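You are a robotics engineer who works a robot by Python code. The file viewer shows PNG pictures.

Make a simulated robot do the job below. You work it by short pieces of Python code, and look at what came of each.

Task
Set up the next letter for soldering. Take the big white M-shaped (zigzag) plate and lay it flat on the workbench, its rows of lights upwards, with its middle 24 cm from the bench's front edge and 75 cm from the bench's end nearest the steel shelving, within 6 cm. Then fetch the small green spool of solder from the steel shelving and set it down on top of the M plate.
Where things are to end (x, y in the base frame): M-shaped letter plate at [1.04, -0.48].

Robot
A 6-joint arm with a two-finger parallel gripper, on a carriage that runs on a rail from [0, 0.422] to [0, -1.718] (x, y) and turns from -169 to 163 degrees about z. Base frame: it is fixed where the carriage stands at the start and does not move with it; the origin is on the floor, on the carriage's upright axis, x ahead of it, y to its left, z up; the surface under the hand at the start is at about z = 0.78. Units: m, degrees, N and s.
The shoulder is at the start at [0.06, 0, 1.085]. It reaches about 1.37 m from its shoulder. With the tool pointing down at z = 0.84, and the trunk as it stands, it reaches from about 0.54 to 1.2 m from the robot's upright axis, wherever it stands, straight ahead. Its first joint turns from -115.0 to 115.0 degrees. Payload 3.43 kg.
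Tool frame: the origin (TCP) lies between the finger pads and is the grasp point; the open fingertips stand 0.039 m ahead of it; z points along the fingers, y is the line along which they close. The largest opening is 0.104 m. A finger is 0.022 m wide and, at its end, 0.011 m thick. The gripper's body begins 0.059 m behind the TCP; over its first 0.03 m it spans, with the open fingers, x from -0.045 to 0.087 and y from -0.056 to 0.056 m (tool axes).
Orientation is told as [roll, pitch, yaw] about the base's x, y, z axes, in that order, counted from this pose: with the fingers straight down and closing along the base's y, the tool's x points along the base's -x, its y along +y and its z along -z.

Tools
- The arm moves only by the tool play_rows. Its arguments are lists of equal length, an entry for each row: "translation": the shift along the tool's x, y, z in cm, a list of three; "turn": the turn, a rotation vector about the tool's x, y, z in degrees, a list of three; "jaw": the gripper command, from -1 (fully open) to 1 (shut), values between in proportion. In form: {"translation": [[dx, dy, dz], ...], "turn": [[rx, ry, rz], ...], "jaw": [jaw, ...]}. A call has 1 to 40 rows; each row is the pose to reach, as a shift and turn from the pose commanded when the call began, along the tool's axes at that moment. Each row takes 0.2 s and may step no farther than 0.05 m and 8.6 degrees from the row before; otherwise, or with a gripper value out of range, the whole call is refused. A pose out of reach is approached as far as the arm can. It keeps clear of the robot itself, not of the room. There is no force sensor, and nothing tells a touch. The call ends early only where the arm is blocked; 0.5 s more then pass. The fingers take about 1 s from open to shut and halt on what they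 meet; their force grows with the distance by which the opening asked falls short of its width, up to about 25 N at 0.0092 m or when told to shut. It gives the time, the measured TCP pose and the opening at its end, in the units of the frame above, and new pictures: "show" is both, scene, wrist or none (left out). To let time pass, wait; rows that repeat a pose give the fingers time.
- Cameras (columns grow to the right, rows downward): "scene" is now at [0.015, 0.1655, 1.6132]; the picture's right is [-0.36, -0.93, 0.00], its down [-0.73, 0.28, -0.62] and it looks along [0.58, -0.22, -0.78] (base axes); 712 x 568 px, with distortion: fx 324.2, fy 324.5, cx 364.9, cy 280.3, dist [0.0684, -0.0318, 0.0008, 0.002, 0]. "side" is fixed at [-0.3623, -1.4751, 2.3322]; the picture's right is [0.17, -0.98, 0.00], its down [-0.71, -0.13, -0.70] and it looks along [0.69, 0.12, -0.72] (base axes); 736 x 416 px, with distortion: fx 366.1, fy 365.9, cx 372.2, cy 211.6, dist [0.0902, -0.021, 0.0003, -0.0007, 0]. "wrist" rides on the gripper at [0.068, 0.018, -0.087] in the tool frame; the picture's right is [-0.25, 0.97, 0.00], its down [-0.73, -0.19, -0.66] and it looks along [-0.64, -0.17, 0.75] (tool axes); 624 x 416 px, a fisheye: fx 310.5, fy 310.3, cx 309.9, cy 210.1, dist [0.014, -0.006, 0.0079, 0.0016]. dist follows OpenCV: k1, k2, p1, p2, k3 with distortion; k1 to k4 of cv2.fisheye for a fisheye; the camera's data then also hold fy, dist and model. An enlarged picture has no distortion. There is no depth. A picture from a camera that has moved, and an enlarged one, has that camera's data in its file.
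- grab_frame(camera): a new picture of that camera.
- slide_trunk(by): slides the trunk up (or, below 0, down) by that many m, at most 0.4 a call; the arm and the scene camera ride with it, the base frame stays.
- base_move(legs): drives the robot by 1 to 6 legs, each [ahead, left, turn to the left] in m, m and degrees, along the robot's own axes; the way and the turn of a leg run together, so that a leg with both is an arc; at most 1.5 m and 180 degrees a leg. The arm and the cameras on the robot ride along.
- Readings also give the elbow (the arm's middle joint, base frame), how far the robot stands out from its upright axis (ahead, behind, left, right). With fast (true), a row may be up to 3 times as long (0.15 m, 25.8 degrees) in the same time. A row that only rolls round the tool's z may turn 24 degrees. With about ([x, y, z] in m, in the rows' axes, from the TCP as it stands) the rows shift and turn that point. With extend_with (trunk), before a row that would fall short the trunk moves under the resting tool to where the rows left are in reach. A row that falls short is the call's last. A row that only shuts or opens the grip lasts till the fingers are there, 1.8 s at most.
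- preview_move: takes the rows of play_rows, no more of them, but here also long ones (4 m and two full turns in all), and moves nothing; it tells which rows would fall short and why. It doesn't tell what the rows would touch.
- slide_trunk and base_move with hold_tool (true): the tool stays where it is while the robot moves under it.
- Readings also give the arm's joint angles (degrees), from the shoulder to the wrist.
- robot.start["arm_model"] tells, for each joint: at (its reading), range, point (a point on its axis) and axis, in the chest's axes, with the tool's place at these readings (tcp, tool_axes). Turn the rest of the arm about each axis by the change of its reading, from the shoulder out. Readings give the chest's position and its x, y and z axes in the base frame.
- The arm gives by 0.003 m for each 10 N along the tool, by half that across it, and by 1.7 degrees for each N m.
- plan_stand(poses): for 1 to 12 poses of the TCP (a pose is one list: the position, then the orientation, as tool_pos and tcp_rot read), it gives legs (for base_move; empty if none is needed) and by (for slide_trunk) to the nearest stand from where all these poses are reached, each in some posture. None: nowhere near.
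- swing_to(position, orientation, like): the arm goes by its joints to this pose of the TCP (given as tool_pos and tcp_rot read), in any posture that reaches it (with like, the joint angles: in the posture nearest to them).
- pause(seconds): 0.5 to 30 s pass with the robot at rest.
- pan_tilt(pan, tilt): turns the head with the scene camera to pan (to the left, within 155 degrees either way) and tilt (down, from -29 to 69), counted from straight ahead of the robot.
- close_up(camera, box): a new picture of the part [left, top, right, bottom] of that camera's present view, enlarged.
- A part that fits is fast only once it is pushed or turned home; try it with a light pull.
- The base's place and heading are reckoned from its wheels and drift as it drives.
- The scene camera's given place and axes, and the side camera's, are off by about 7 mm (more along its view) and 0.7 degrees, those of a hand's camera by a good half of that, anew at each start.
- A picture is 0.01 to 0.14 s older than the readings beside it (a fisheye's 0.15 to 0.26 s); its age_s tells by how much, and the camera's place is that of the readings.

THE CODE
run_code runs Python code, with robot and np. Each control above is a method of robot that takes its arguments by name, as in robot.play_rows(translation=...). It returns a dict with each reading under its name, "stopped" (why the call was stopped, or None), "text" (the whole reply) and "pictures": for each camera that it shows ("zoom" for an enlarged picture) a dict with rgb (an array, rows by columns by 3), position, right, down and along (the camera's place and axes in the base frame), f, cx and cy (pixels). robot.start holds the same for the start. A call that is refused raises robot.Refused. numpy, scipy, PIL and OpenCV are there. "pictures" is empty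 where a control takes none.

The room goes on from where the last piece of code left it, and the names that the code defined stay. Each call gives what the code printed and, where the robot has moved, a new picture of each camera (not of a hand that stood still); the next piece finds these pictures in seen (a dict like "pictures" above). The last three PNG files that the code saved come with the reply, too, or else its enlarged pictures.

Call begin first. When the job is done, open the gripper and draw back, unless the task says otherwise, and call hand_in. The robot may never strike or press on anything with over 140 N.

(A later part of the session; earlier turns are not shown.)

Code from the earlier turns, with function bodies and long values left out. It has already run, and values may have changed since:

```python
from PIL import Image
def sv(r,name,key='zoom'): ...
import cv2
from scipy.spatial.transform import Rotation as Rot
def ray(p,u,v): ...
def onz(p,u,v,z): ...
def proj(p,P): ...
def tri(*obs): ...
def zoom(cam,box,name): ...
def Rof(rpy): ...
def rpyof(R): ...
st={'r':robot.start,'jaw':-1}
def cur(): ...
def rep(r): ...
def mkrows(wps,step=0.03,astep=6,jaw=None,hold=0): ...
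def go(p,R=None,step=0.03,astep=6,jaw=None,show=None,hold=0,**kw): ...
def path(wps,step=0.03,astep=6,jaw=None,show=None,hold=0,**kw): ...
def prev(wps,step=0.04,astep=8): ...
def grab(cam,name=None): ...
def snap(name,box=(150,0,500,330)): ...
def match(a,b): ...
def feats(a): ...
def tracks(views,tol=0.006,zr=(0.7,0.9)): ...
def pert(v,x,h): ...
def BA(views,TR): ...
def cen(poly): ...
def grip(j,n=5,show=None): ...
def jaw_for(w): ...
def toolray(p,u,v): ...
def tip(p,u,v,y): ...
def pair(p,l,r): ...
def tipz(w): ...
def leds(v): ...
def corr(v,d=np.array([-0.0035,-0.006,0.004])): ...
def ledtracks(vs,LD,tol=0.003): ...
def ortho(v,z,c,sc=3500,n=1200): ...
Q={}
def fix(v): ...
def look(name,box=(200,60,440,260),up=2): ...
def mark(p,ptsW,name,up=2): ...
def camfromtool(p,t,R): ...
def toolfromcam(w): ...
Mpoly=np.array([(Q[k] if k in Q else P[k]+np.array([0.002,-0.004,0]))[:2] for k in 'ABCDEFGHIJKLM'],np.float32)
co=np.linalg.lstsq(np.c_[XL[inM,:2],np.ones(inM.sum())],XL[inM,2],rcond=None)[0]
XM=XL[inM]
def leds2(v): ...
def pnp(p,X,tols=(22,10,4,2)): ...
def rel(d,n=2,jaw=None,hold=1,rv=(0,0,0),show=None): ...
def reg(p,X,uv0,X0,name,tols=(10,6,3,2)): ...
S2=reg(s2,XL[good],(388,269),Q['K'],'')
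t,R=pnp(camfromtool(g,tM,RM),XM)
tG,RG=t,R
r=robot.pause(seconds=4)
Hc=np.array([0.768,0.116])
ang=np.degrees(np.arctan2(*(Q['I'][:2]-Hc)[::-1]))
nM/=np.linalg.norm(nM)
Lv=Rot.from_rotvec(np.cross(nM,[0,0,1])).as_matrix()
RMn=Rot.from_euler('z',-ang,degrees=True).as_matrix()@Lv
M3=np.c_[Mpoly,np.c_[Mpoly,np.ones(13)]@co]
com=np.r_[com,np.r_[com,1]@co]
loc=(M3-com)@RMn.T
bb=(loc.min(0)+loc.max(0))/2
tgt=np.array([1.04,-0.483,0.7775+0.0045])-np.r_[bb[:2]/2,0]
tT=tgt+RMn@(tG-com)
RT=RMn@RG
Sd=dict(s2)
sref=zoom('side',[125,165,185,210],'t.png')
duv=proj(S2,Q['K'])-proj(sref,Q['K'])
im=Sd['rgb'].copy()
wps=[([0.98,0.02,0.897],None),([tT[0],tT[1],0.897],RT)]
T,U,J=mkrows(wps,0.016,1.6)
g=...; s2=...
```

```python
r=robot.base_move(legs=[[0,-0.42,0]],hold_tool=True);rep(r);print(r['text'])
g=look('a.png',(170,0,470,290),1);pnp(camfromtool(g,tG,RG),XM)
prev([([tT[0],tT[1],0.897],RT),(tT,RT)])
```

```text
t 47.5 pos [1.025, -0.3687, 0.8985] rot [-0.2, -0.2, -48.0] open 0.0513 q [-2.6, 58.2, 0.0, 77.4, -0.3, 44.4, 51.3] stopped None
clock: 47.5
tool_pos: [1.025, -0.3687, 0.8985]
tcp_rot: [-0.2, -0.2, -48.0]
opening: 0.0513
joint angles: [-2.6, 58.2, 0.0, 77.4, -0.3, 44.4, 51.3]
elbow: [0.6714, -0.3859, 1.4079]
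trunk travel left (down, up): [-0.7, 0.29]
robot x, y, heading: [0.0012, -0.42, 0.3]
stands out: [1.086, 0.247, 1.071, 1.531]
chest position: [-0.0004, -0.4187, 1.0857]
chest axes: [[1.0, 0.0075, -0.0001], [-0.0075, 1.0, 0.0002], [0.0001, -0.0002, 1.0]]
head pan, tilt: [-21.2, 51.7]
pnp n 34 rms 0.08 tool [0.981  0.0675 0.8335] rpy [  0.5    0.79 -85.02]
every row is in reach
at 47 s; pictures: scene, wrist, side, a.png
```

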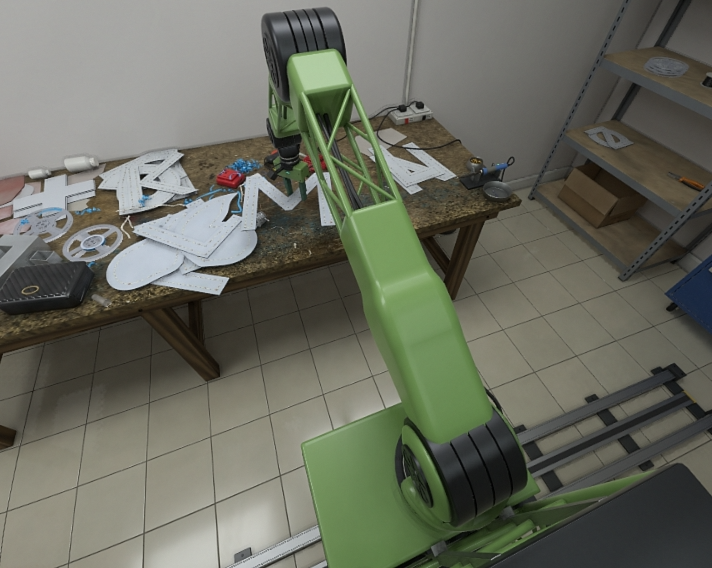

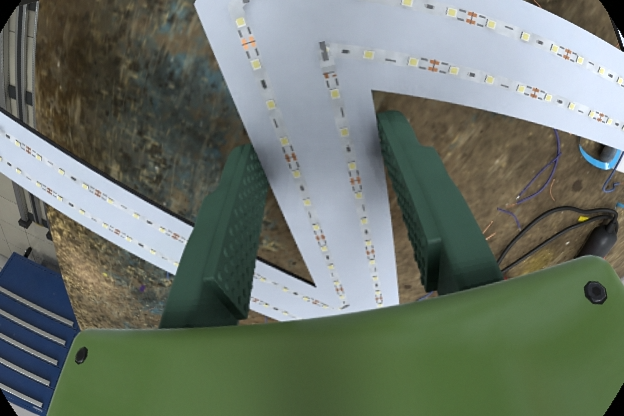

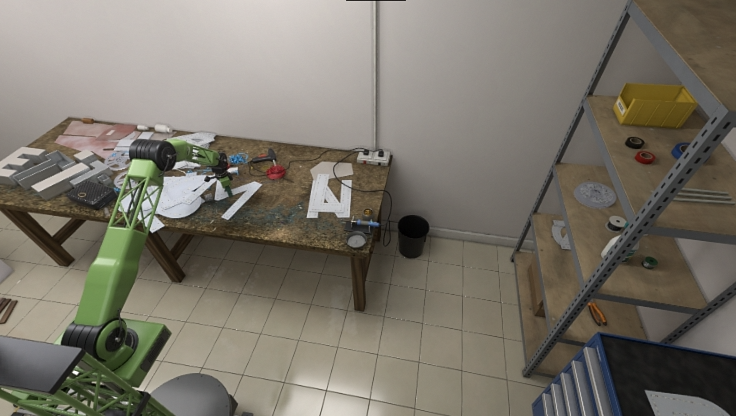

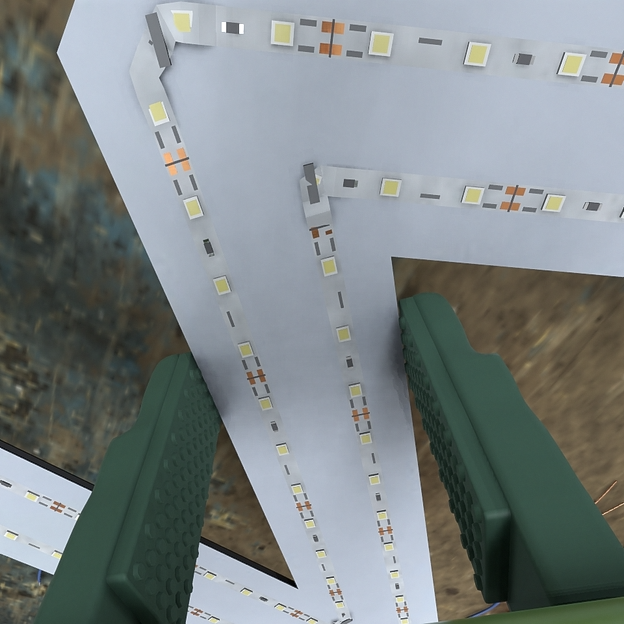

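```python
go([tT[0],tT[1],0.897],RT,0.015,1.6,hold=1)
go([tT[0],tT[1],0.826],RT,0.01,1.6,hold=2)
g=look('a.png',(170,0,470,290),1);pnp(camfromtool(g,tG,RG),XM);print(toolfromcam(g)[0],rpyof(toolfromcam(g)[1]))
s2=zoom('side',[190,150,320,250],'b.png')
im=s2['rgb'].copy();cv2.polylines(im,[np.array([proj(Sd,x+tgt+[0,0,0.016]) for x in loc]).astype(np.int32)],True,(255,0,0),1);Image.fromarray(im).resize((im.shape[1]*2,im.shape[0]*2)).save('b.png')
```

```text
t 50.1 pos [1.0405, -0.5129, 0.8969] rot [-0.3, -0.3, -36.1] open 0.0513 q [5.9, 59.7, 0.0, 73.8, -0.7, 46.4, 31.1] stopped None
t 52.2 pos [1.0419, -0.5134, 0.8254] rot [-0.4, -0.4, -35.6] open 0.0513 q [5.9, 63.9, 0.0, 73.4, -0.9, 42.5, 30.8] stopped None
pnp n 33 rms 0.08 tool [0.981  0.0675 0.8335] rpy [  0.5    0.79 -85.02]
[ 1.0423 -0.5111  0.8259] [ -0.591   -0.3615 -35.4359]
at 52 s; pictures: scene, wrist, side, a.png, b.png
```

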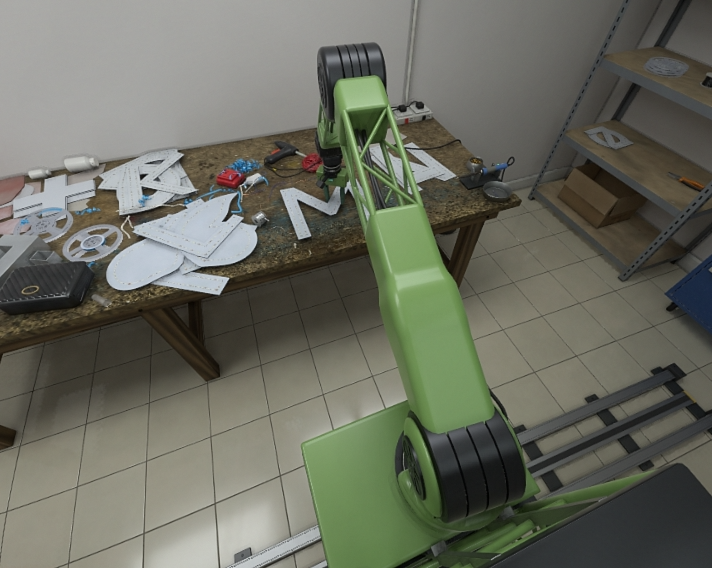

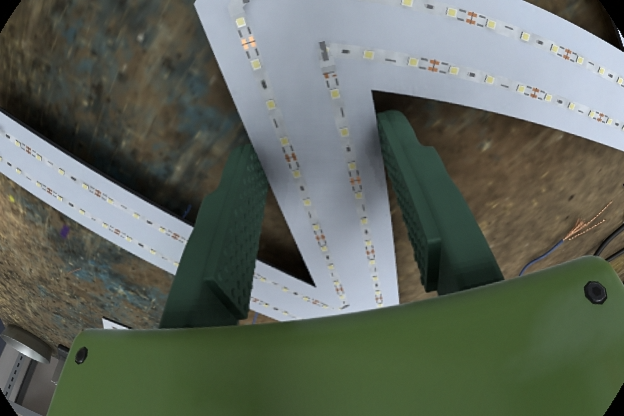

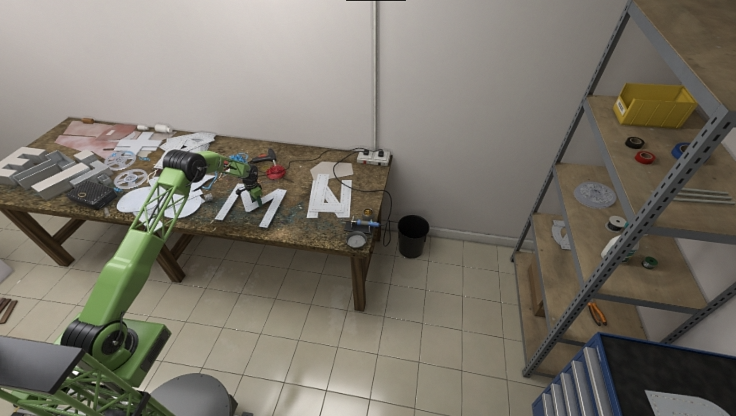

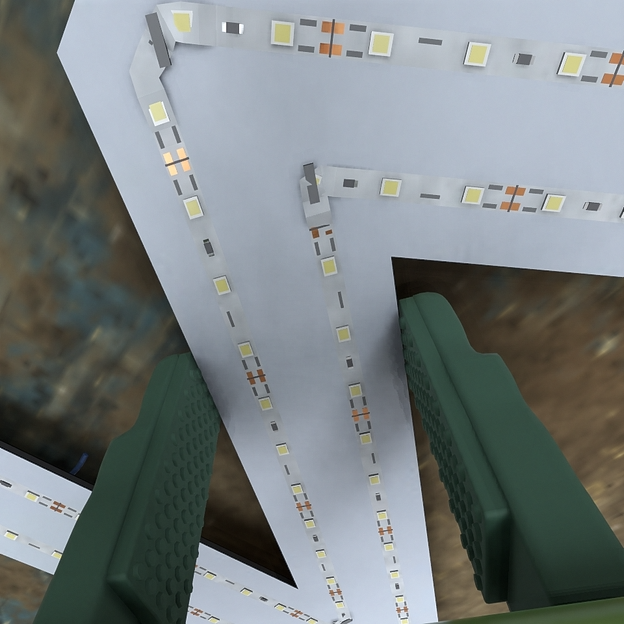

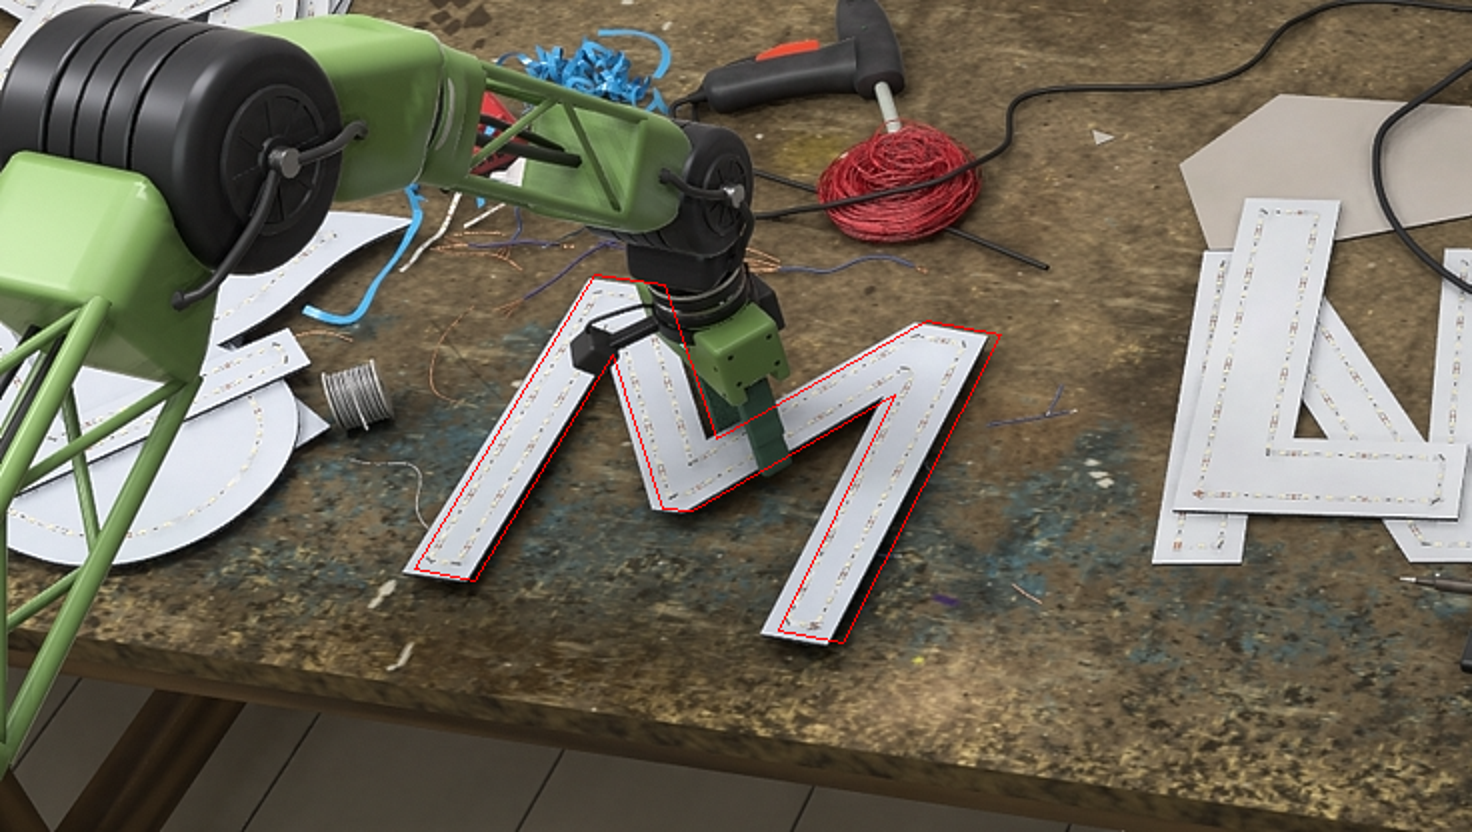

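```python
for dz in (-0.011,-0.002,-0.002,-0.002):
    rel([0,0,dz],n=3 if dz<-0.005 else 1,hold=1)
    g=look('a.png',(170,0,470,290),1);pnp(camfromtool(g,tG,RG),XM);print('   camtool',toolfromcam(g)[0])
s2=zoom('side',[215,175,295,235],'b.png')
```

```text
t 53.1 pos [1.042, -0.5139, 0.8144] rot [-0.4, -0.3, -35.6] open 0.0513 q [5.9, 64.6, 0.0, 73.3, -0.9, 41.9, 30.8] stopped None
pnp n 34 rms 0.08 tool [0.981  0.0675 0.8335] rpy [  0.5    0.79 -85.02]
   camtool [ 1.0409 -0.5124  0.8145]
t 53.6 pos [1.0422, -0.5141, 0.8126] rot [-0.4, -0.3, -35.6] open 0.0513 q [5.9, 64.7, 0.0, 73.3, -0.9, 41.8, 30.8] stopped None
pnp n 33 rms 0.21 tool [0.981  0.0675 0.8334] rpy [  0.49   0.78 -85.02]
   camtool [ 1.0419 -0.5118  0.8128]
t 54.1 pos [1.0422, -0.5131, 0.8122] rot [-0.5, -0.4, -35.5] open 0.0513 q [5.8, 64.8, 0.0, 73.2, -1.0, 41.8, 30.9] stopped None
pnp n 34 rms 0.09 tool [0.981  0.0674 0.8335] rpy [  0.49   0.81 -85.02]
   camtool [ 1.0418 -0.5114  0.8108]
t 54.8 pos [1.0422, -0.5132, 0.8122] rot [-0.5, -0.5, -35.7] open 0.0513 q [5.9, 64.8, 0.0, 73.2, -1.0, 41.9, 30.9] stopped None
pnp n 32 rms 0.11 tool [0.981  0.0674 0.8334] rpy [  0.5    0.82 -85.01]
   camtool [ 1.0418 -0.5114  0.8108]
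at 55 s; pictures: scene, wrist, side, a.png, b.png
```

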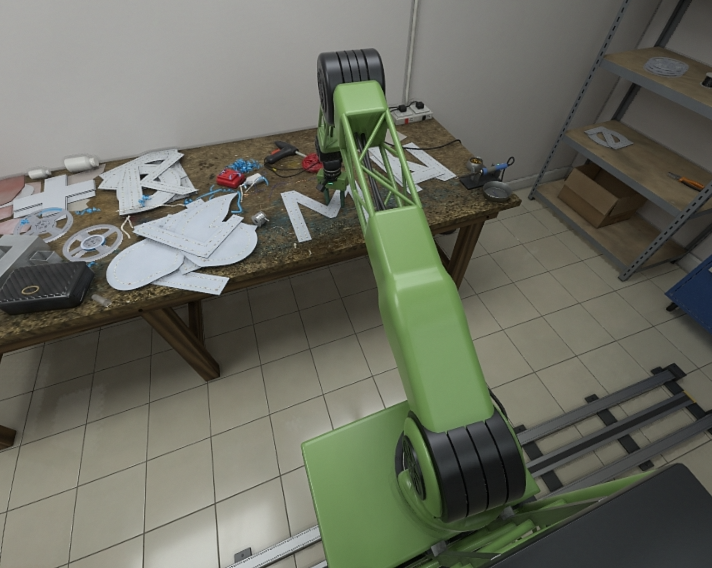

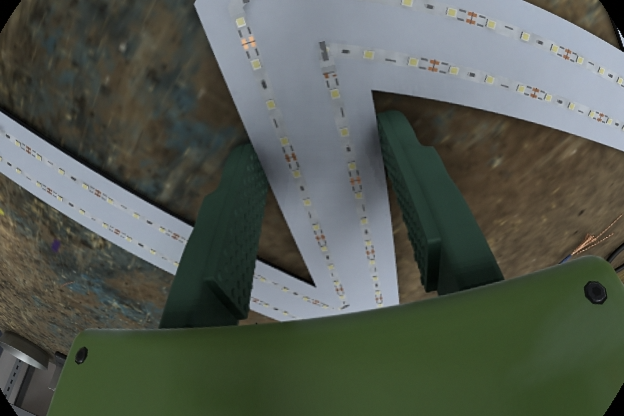

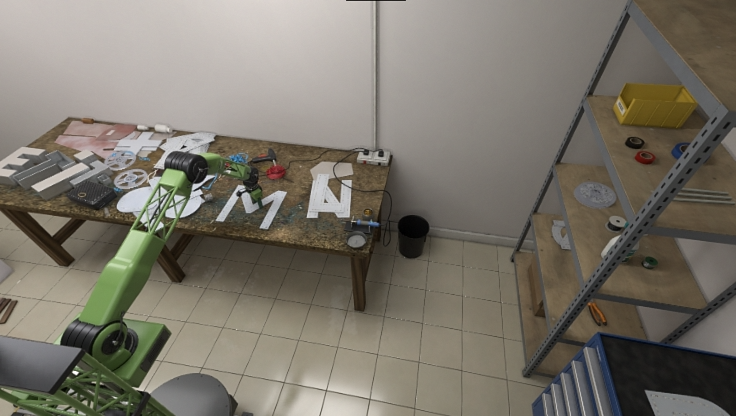

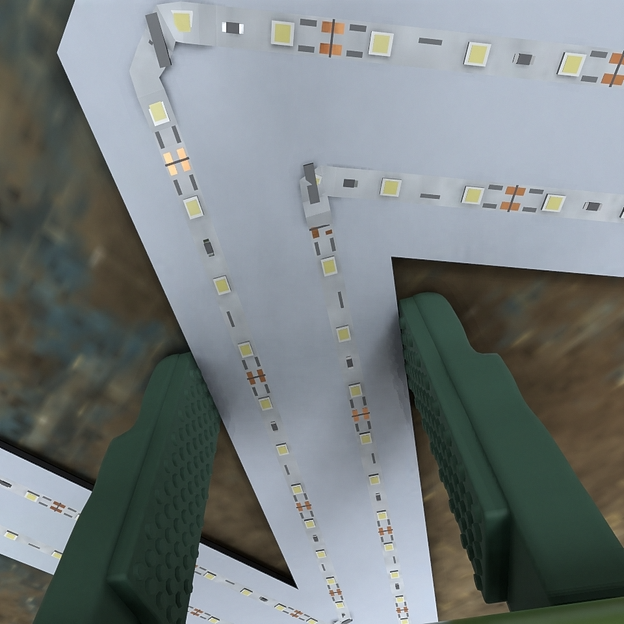

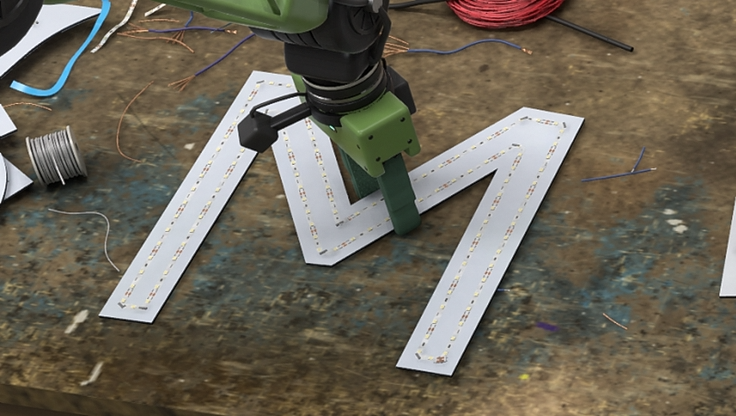

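```python
rel([0,0,0.0025],n=1,hold=0)
grip(jaw_for(0.060),4)
rel([0,0,0.05],n=5,hold=0)
go([1.03,-0.49,1.03],[0,15,0],jaw=-1,hold=2)
m1=look('a.png',(130,0,490,330),1)
s2=zoom('side',[215,175,295,235],'b.png')
```

```text
t 55.4 pos [1.042, -0.5133, 0.8122] rot [-0.5, -0.4, -35.7] open 0.0513 q [5.9, 64.8, 0.0, 73.2, -0.9, 41.8, 30.8] stopped None
t 56.7 pos [1.042, -0.5133, 0.8127] rot [-0.4, -0.5, -35.5] open 0.0598 q [5.9, 64.8, 0.0, 73.2, -0.8, 41.8, 30.7] stopped None
t 58.2 pos [1.0421, -0.5116, 0.863] rot [-0.4, -0.5, -35.6] open 0.0598 q [5.8, 61.7, 0.0, 73.5, -0.9, 44.6, 30.8] stopped None
t 60.3 pos [1.032, -0.4914, 1.0285] rot [-0.1, 15.0, -0.1] open 0.104 q [4.5, 57.3, 0.0, 61.7, -1.2, 75.8, -3.5] stopped None
at 60 s; pictures: scene, wrist, side, a.png, b.png
```

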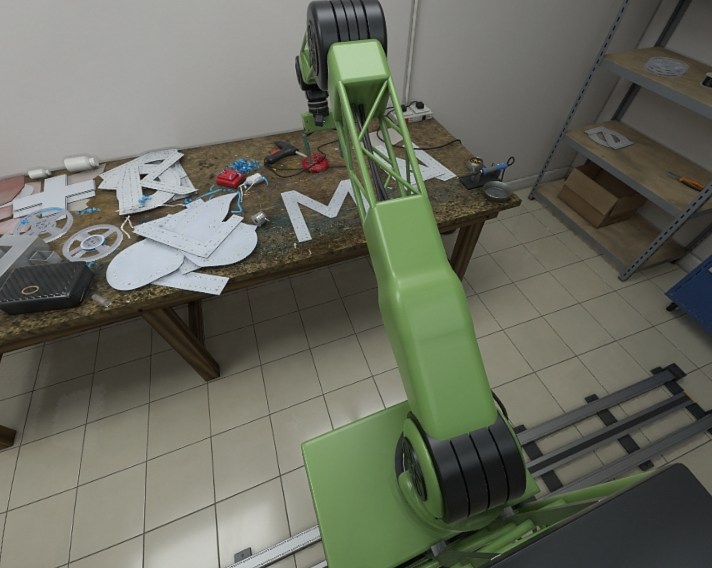

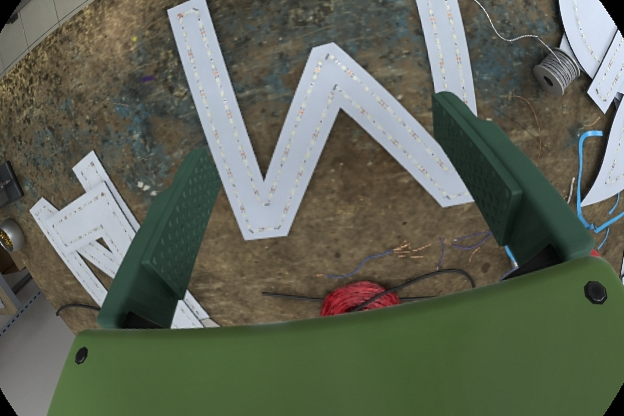

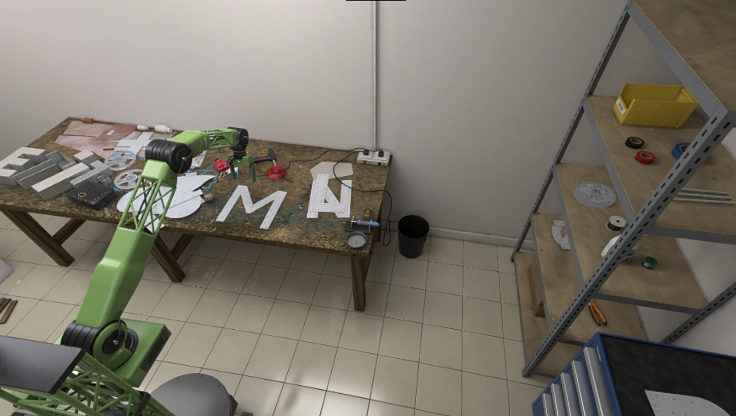

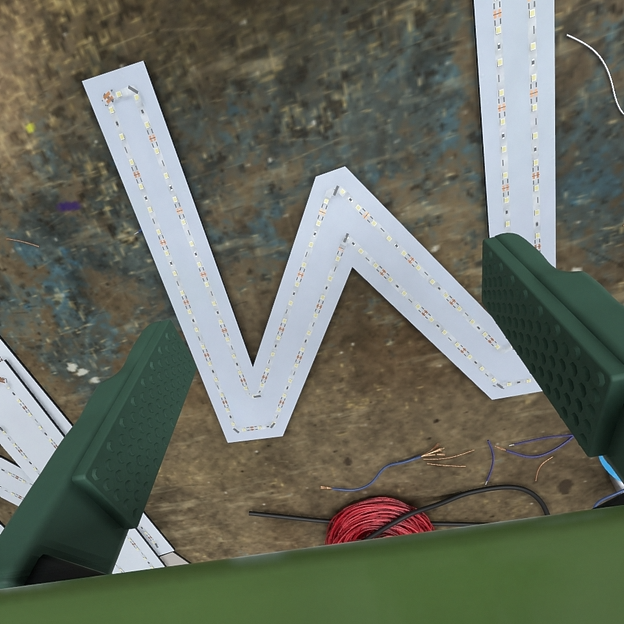

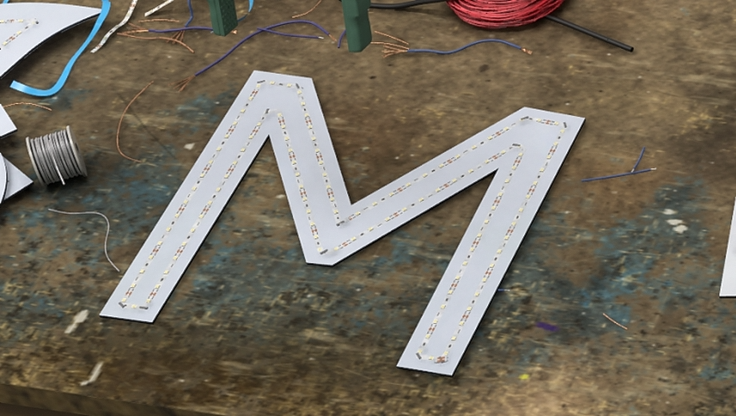

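```python
cs={k:onz(m1,*uv,0.7815) for k,uv in dict(H=(82,81),G=(143,61),I=(227,442),J=(284,436),K=(352,267),E=(316,176),D=(345,166),F=(254,373),L=(492,399)).items()}
ix={k:i for i,k in enumerate('ABCDEFGHIJKLM')}
print({k:(v[:2]-(loc[ix[k]]+tgt)[:2]).round(3).tolist() for k,v in cs.items()})
go([0.70,-0.42,1.15],[0,0,0],0.04)
r=robot.pan_tilt(pan=-70,tilt=22);rep(r);h1=r['pictures']['scene']
print(h1['position'],h1['along'])
```

```text
{'H': [-0.002, 0.003], 'G': [-0.003, 0.005], 'I': [-0.001, 0.003], 'J': [0.0, 0.005], 'K': [-0.001, 0.002], 'E': [-0.001, 0.002], 'D': [-0.0, 0.002], 'F': [0.007, 0.001], 'L': [-0.002, 0.0]}
t 62.8 pos [0.6991, -0.4183, 1.1486] rot [0.2, -0.2, 0.0] open 0.104 q [0.5, 23.7, 0.0, 118.4, 0.1, 37.7, -0.1] stopped None
t 64.3 pos [0.6993, -0.4183, 1.149] rot [0.1, 0.0, -0.1] open 0.104 q [0.6, 23.8, 0.0, 118.3, 0.1, 38.0, -0.2] stopped None
[-0.0265 -0.3178  1.6609] [ 0.325  -0.8675 -0.3765]
at 64 s; pictures: scene, wrist, side
```

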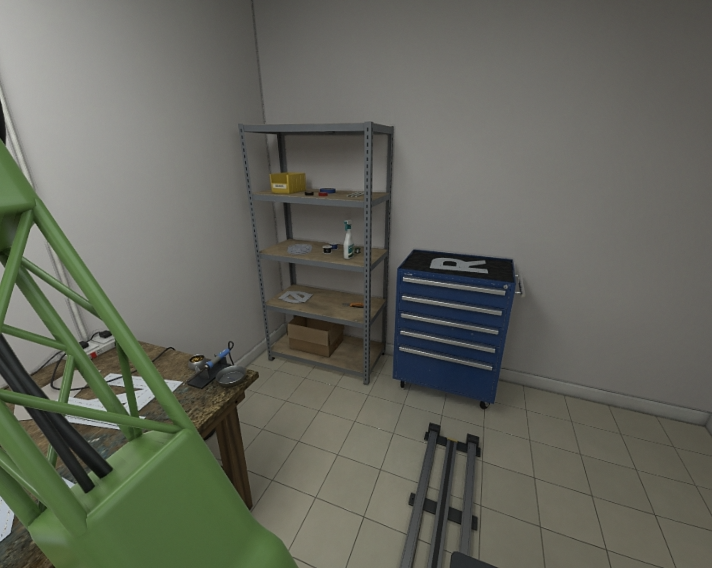

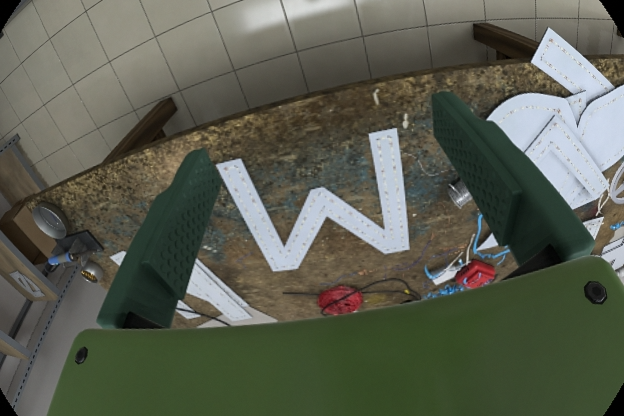

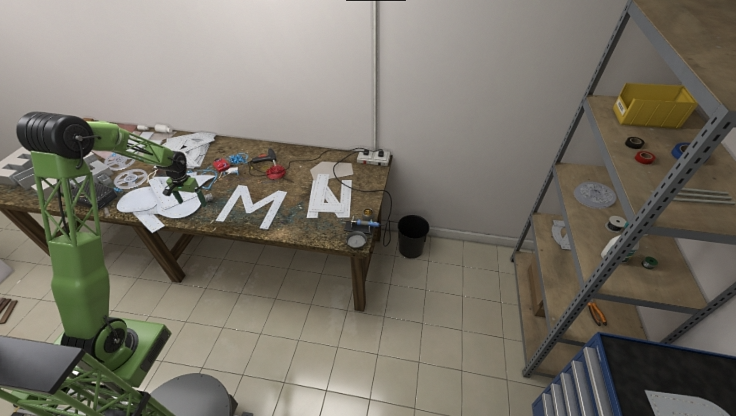

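```python
hz1=zoom('scene',[250,170,400,290],'a.png')
hz1b=zoom('scene',[315,210,385,275],'b.png')
sz1=zoom('side',[560,190,700,320],'c.png')
sfull=seen['side']
for n,a,b in [('post near foot',(366,383),(526,376)),('post far foot',(271,360),(513,261)),('spool',(357,251),(649,263)),('shelf far front',(257,252),(554,165)),('shelf near front',(368,267),(592,291))]:
    print(n,tri((h1,*a),(sfull,*b)))
```

```text
post near foot (array([ 0.687 , -2.258 , -0.0505]), [0.0052, 0.0052])
post far foot (array([ 1.5849, -2.2714, -0.0677]), [0.0019, 0.0019])
spool (array([ 0.8659, -2.5231,  0.937 ]), [0.0021, 0.0021])
shelf far front (array([ 1.5536, -2.2357,  0.9305]), [0.0065, 0.0065])
shelf near front (array([ 0.6784, -2.2568,  0.92  ]), [0.001, 0.001])
at 64 s; pictures: a.png, b.png, c.png
```

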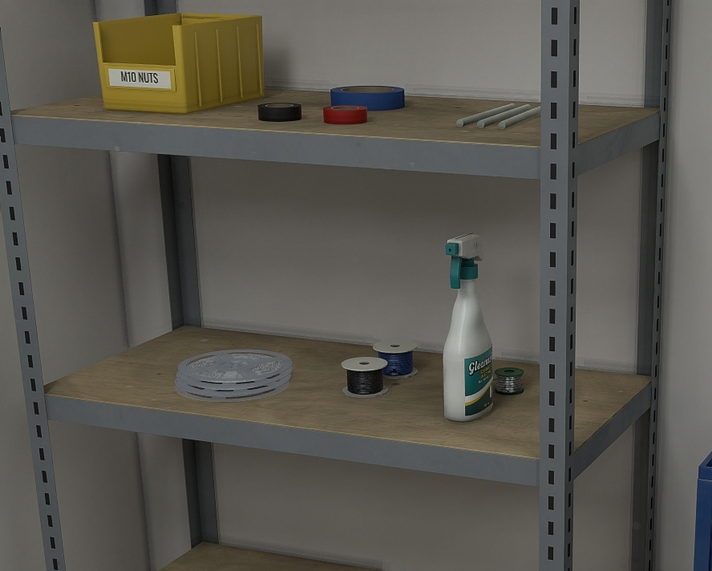

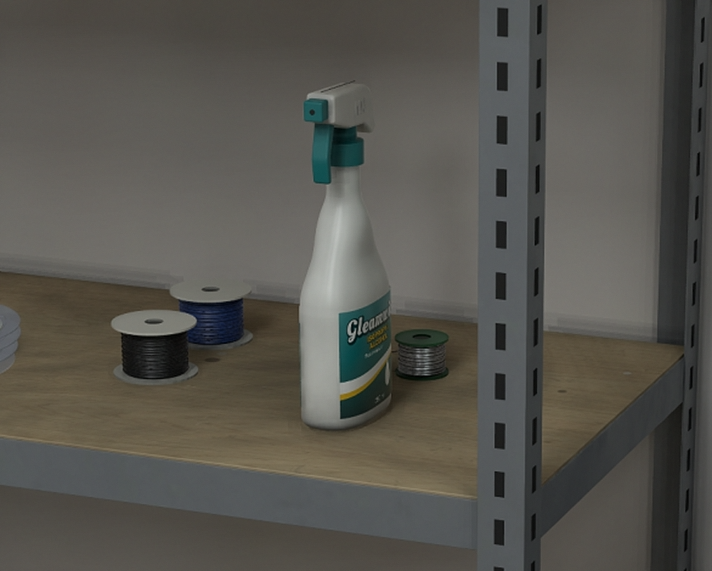

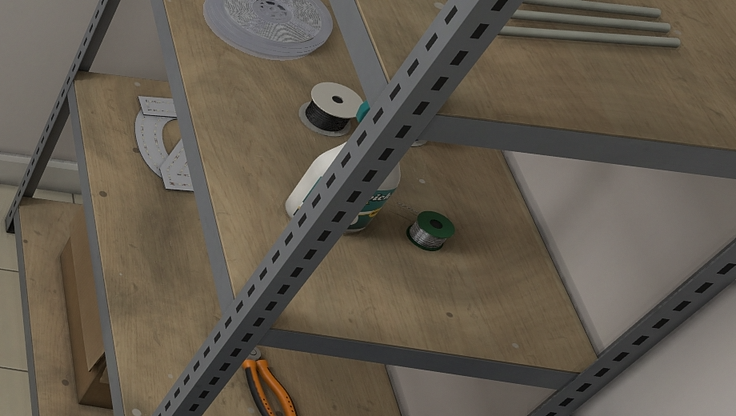

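```python
go([0.60,-0.42,1.22],[0,-15,0],0.04)
r=robot.base_move(legs=[[0,-0.7,0]]);rep(r);print(r['robot x, y, heading'],r['stands out'])
r=robot.pan_tilt(pan=-65,tilt=22);rep(r);h2=r['pictures']['scene'];Image.fromarray(h2['rgb']).save('a.png')
hz2=zoom('scene',[220,130,480,380],'b.png')
r=robot.base_move(legs=[[0,-0.59,0]]);rep(r);print(r['robot x, y, heading'],r['stands out'])
r=robot.pan_tilt(pan=-62,tilt=30);rep(r);h3=r['pictures']['scene']
```

```text
t 66.2 pos [0.6016, -0.4198, 1.221] rot [-0.1, -14.8, -0.1] open 0.104 q [0.7, 9.7, 0.0, 131.5, -0.2, 24.0, 0.0] stopped None
t 70.3 pos [0.6011, -1.1248, 1.2208] rot [0.0, -14.8, -0.4] open 0.104 q [0.6, 9.7, 0.0, 131.5, -0.2, 24.0, 0.1] stopped None
[0.0021, -1.1206, 0.2] [0.628, 0.307, 1.773, 0.828]
t 71.4 pos [0.6012, -1.1251, 1.2207] rot [0.0, -14.8, -0.4] open 0.104 q [0.6, 9.7, 0.0, 131.5, -0.2, 24.0, 0.1] stopped None
t 75.0 pos [0.6022, -1.717, 1.22] rot [0.0, -14.8, -0.3] open 0.104 q [0.6, 9.7, 0.0, 131.5, -0.2, 24.0, 0.1] stopped None
[-0.0016, -1.7138, 0.4] [0.628, 0.313, 2.366, 0.247]
t 76.1 pos [0.6018, -1.7173, 1.2204] rot [0.0, -14.8, -0.3] open 0.104 q [0.6, 9.7, 0.0, 131.5, -0.2, 24.0, 0.1] stopped None
at 76 s; pictures: scene, wrist, side, a.png, b.png
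```

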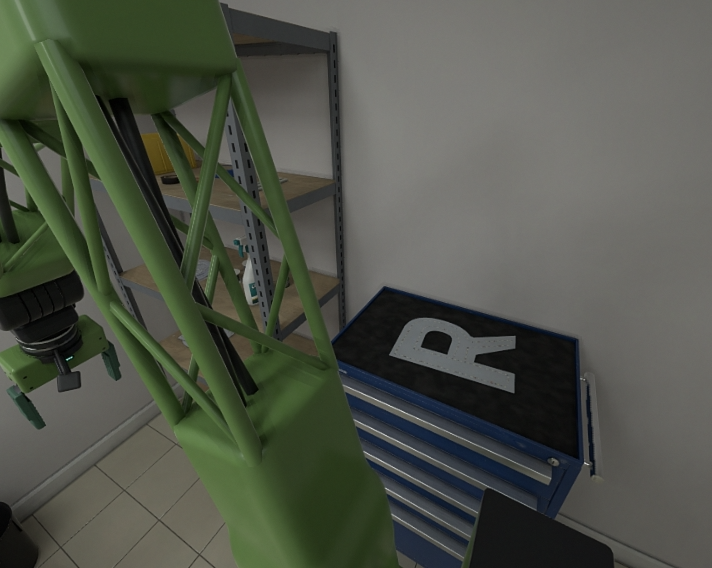

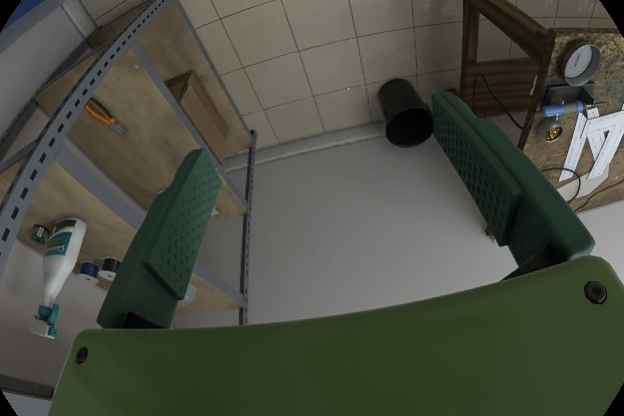

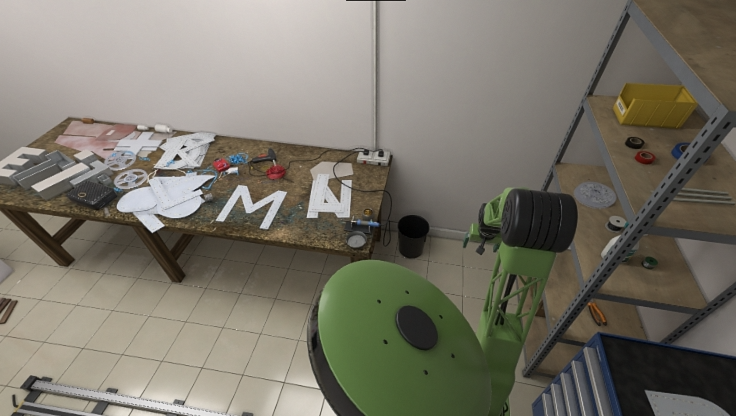

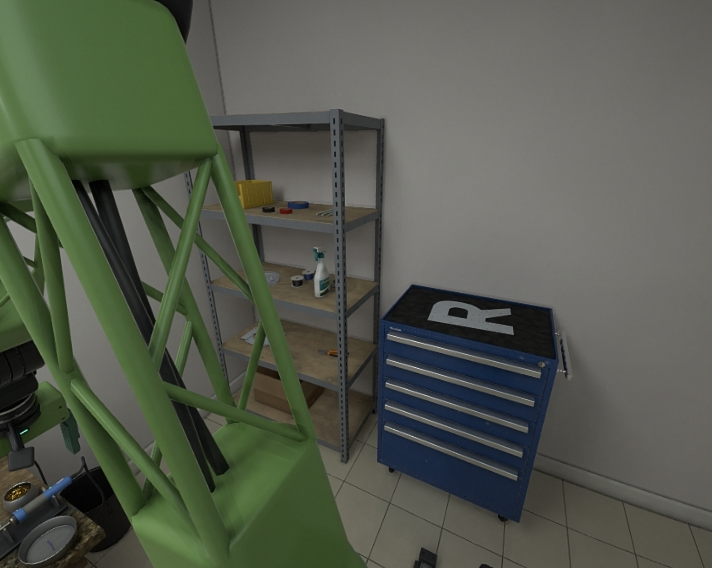

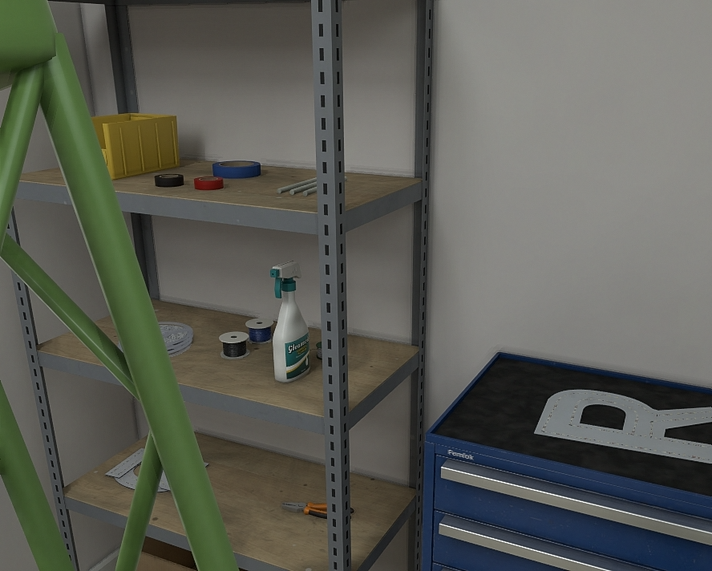

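```python
print('cab back-left top',tri((h1,414,250),(h2,412,285),(h3,385,287)))
print('cab front-left top',tri((h1,398,267),(h2,382,320),(sfull,598,333)))
print('cab back-right top',tri((h1,513,260),(h2,553,309),(h3,580,339)))
print('cab front-right top',tri((h1,515,283),(h2,559,360),(h3,582,462)))
print('shelf rear corner',tri((hz1,652,376),(hz2,418,349),(h3,338,279)))
print('upper rear corner',tri((hz1,656,110),(hz2,420,181),(h3,334,182)))
print('shelf front',tri((hz1,576,447),(hz2,348,411),(h3,279,324)))
print('bottle nozzle',tri((hz1,452,248),(hz2,275,272),(h3,238,243)))
go([0.55,-1.80,1.25],[0,-25,-60],0.03,5)
k1=fix(snap('a.png',(130,0,490,330)))
go([0.80,-1.88,1.20],[0,-25,-85],0.03,5)
k2=fix(snap('b.png',(130,0,490,330)))
```

```text
cab back-left top (array([ 0.4579, -2.6606,  0.9496]), [0.0035, 0.0023, 0.0012])
cab front-left top (array([ 0.458 , -2.2111,  0.9582]), [0.004, 0.0053, 0.0016])
cab back-right top (array([-0.2274, -2.6763,  0.9433]), [0.0027, 0.0013, 0.0018])
cab front-right top (array([-0.2177, -2.1988,  0.9582]), [0.003, 0.0036, 0.0008])
shelf rear corner (array([ 0.6558, -2.6166,  0.9482]), [0.0063, 0.004, 0.0094])
upper rear corner (array([ 0.6553, -2.6132,  1.3627]), [0.0018, 0.0005, 0.0021])
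shelf front (array([ 0.6586, -2.2501,  0.9484]), [0.0091, 0.0078, 0.0152])
bottle nozzle (array([ 0.8615, -2.3117,  1.1983]), [0.0015, 0.0025, 0.0009])
t 79.9 pos [0.5493, -1.8011, 1.25] rot [-0.2, -25.0, -59.9] open 0.104 q [1.1, 5.5, 0.0, 134.5, -41.3, 33.6, 92.7] stopped None
t 82.2 pos [0.8004, -1.8794, 1.2018] rot [-0.2, -24.8, -84.9] open 0.104 q [6.1, 28.1, 0.0, 104.2, -33.6, 48.0, 102.0] stopped None
at 82 s; pictures: scene, wrist, side, a.png, b.png
```

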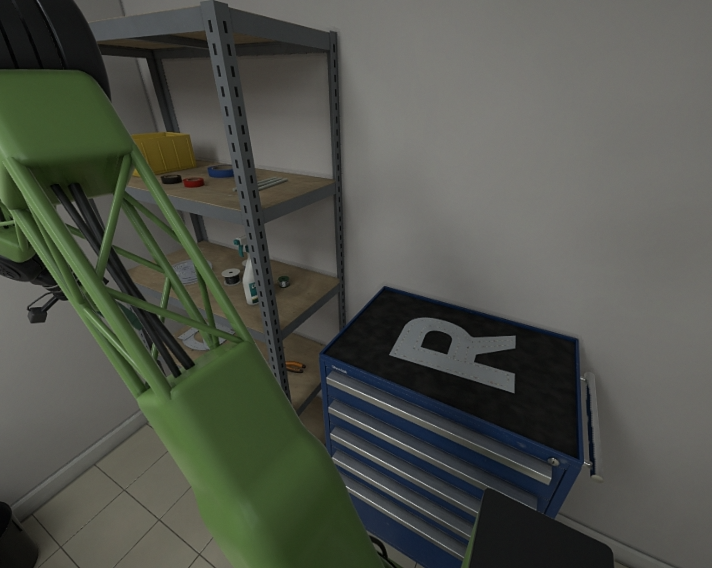

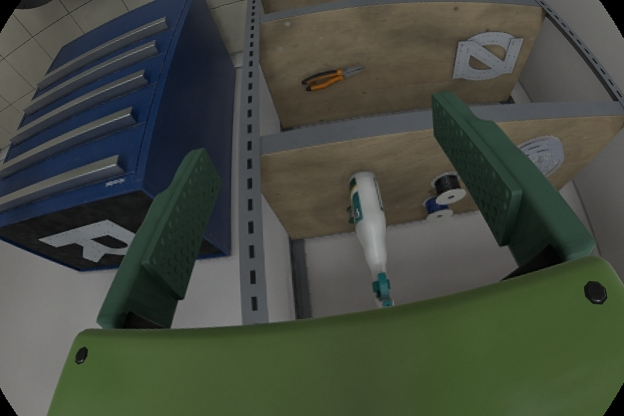

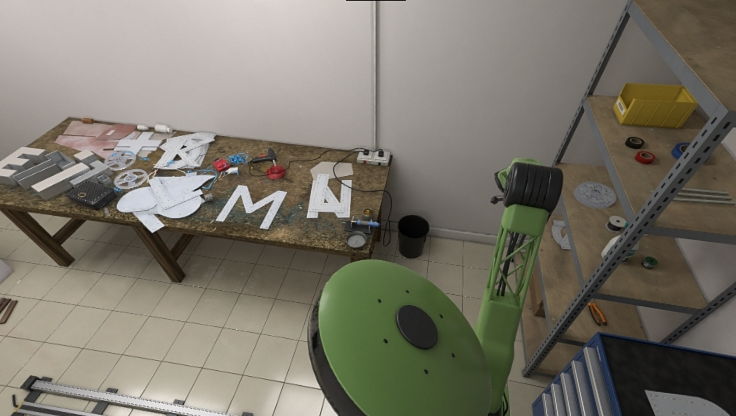

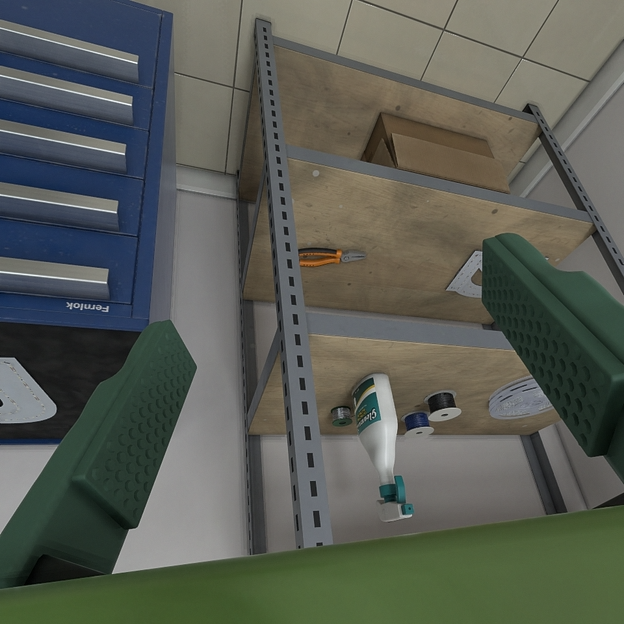

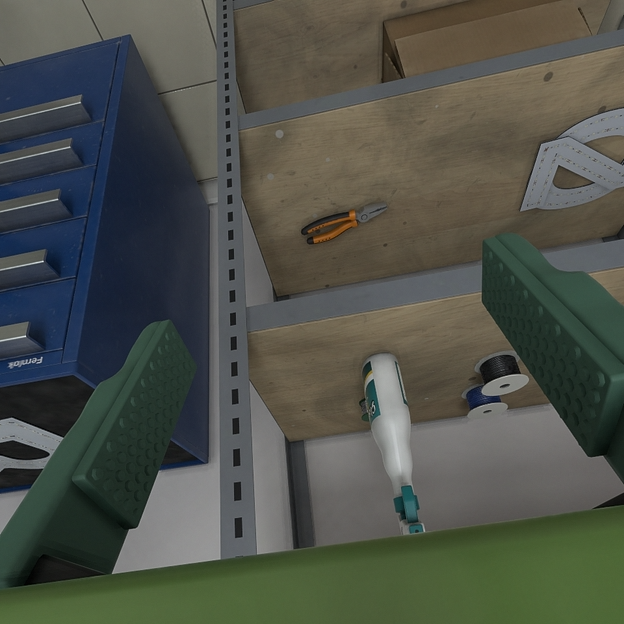

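```python
AM=robot.start['arm_model'];q0=np.array(AM['at']);PT=np.array(AM['point']);AX=np.array(AM['axis'])
def fk(q,chest,Rc):
    R=np.eye(3);t=np.zeros(3);fr=[]
    for i in range(7):
        if i!=2:
            a=AX[i]/np.linalg.norm(AX[i]);Ri=Rot.from_rotvec(a*np.radians(q[i]-q0[i])).as_matrix()
            t=t+R@(PT[i]-Ri@PT[i]);R=R@Ri
        fr.append((Rc@R,chest+Rc@t))
    pts=[fr[i][0]@PT[i]+fr[i][1] for i in range(7)]
    return fr[6][0]@np.array(AM['tcp'])+fr[6][1],fr[6][0]@np.array(AM['tool_axes']).T,pts,fr
def chest(r=None):
    r=r or st['r'];return np.array(r['chest position']),np.array(r['chest axes']).T
t,R,pts,fr=fk(st['r']['joint angles'],*chest());print(t,rpyof(R),cur()[0],pts[3],st['r']['elbow'],st['r']['chest axes'])
go([0.78,-1.72,1.10],[0,-20,0],0.03,5)
r=robot.pan_tilt(pan=-12,tilt=25);rep(r);hh=r['pictures']['scene']
def skel(p,name,up=2):
    t,R,pts,fr=fk(st['r']['joint angles'],*chest());lat=fr[1][0]@AX[1]
    im=cv2.resize(p['rgb'],None,fx=up,fy=up,interpolation=cv2.INTER_CUBIC)
    L=[pts[1],pts[1]*0.7+pts[3]*0.3,pts[1]*0.35+pts[3]*0.65,pts[3],pts[4],(pts[4]+pts[5])/2,pts[5],pts[6],t]
    for X in L:
        for s,c in((0,(255,0,0)),(-.05,(255,255,0)),(.05,(255,255,0)),(-.1,(0,255,255)),(.1,(0,255,255))):
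            u,v=proj(p,X+lat*s)*up
            if abs(u)<5000 and abs(v)<5000: cv2.circle(im,(int(u),int(v)),4,c,-1)
    Image.fromarray(im).save(name)
skel(hh,'a.png')
ss=zoom('side',[400,150,640,400],'b.png');skel(ss,'b.png')
```

```text
[ 0.8004 -1.8792  1.2016] [ -0.0316 -24.7565 -84.9715] [ 0.8004 -1.8794  1.2018] [ 0.4231 -1.7517  1.6715] [0.4286, -1.7516, 1.6687] [[1.0, 0.0039, 0.0004], [-0.0039, 1.0, -0.0001], [-0.0004, 0.0001, 1.0]]
t 86.2 pos [0.7787, -1.7205, 1.1004] rot [-0.3, -20.4, -0.2] open 0.104 q [0.7, 28.3, 0.0, 120.6, -1.0, 10.7, 0.9] stopped None
t 87.7 pos [0.7788, -1.7209, 1.1004] rot [-0.2, -20.3, 0.2] open 0.104 q [0.7, 28.3, 0.0, 120.6, 0.1, 10.7, -0.8] stopped None
at 88 s; pictures: scene, wrist, side, a.png, b.png
```

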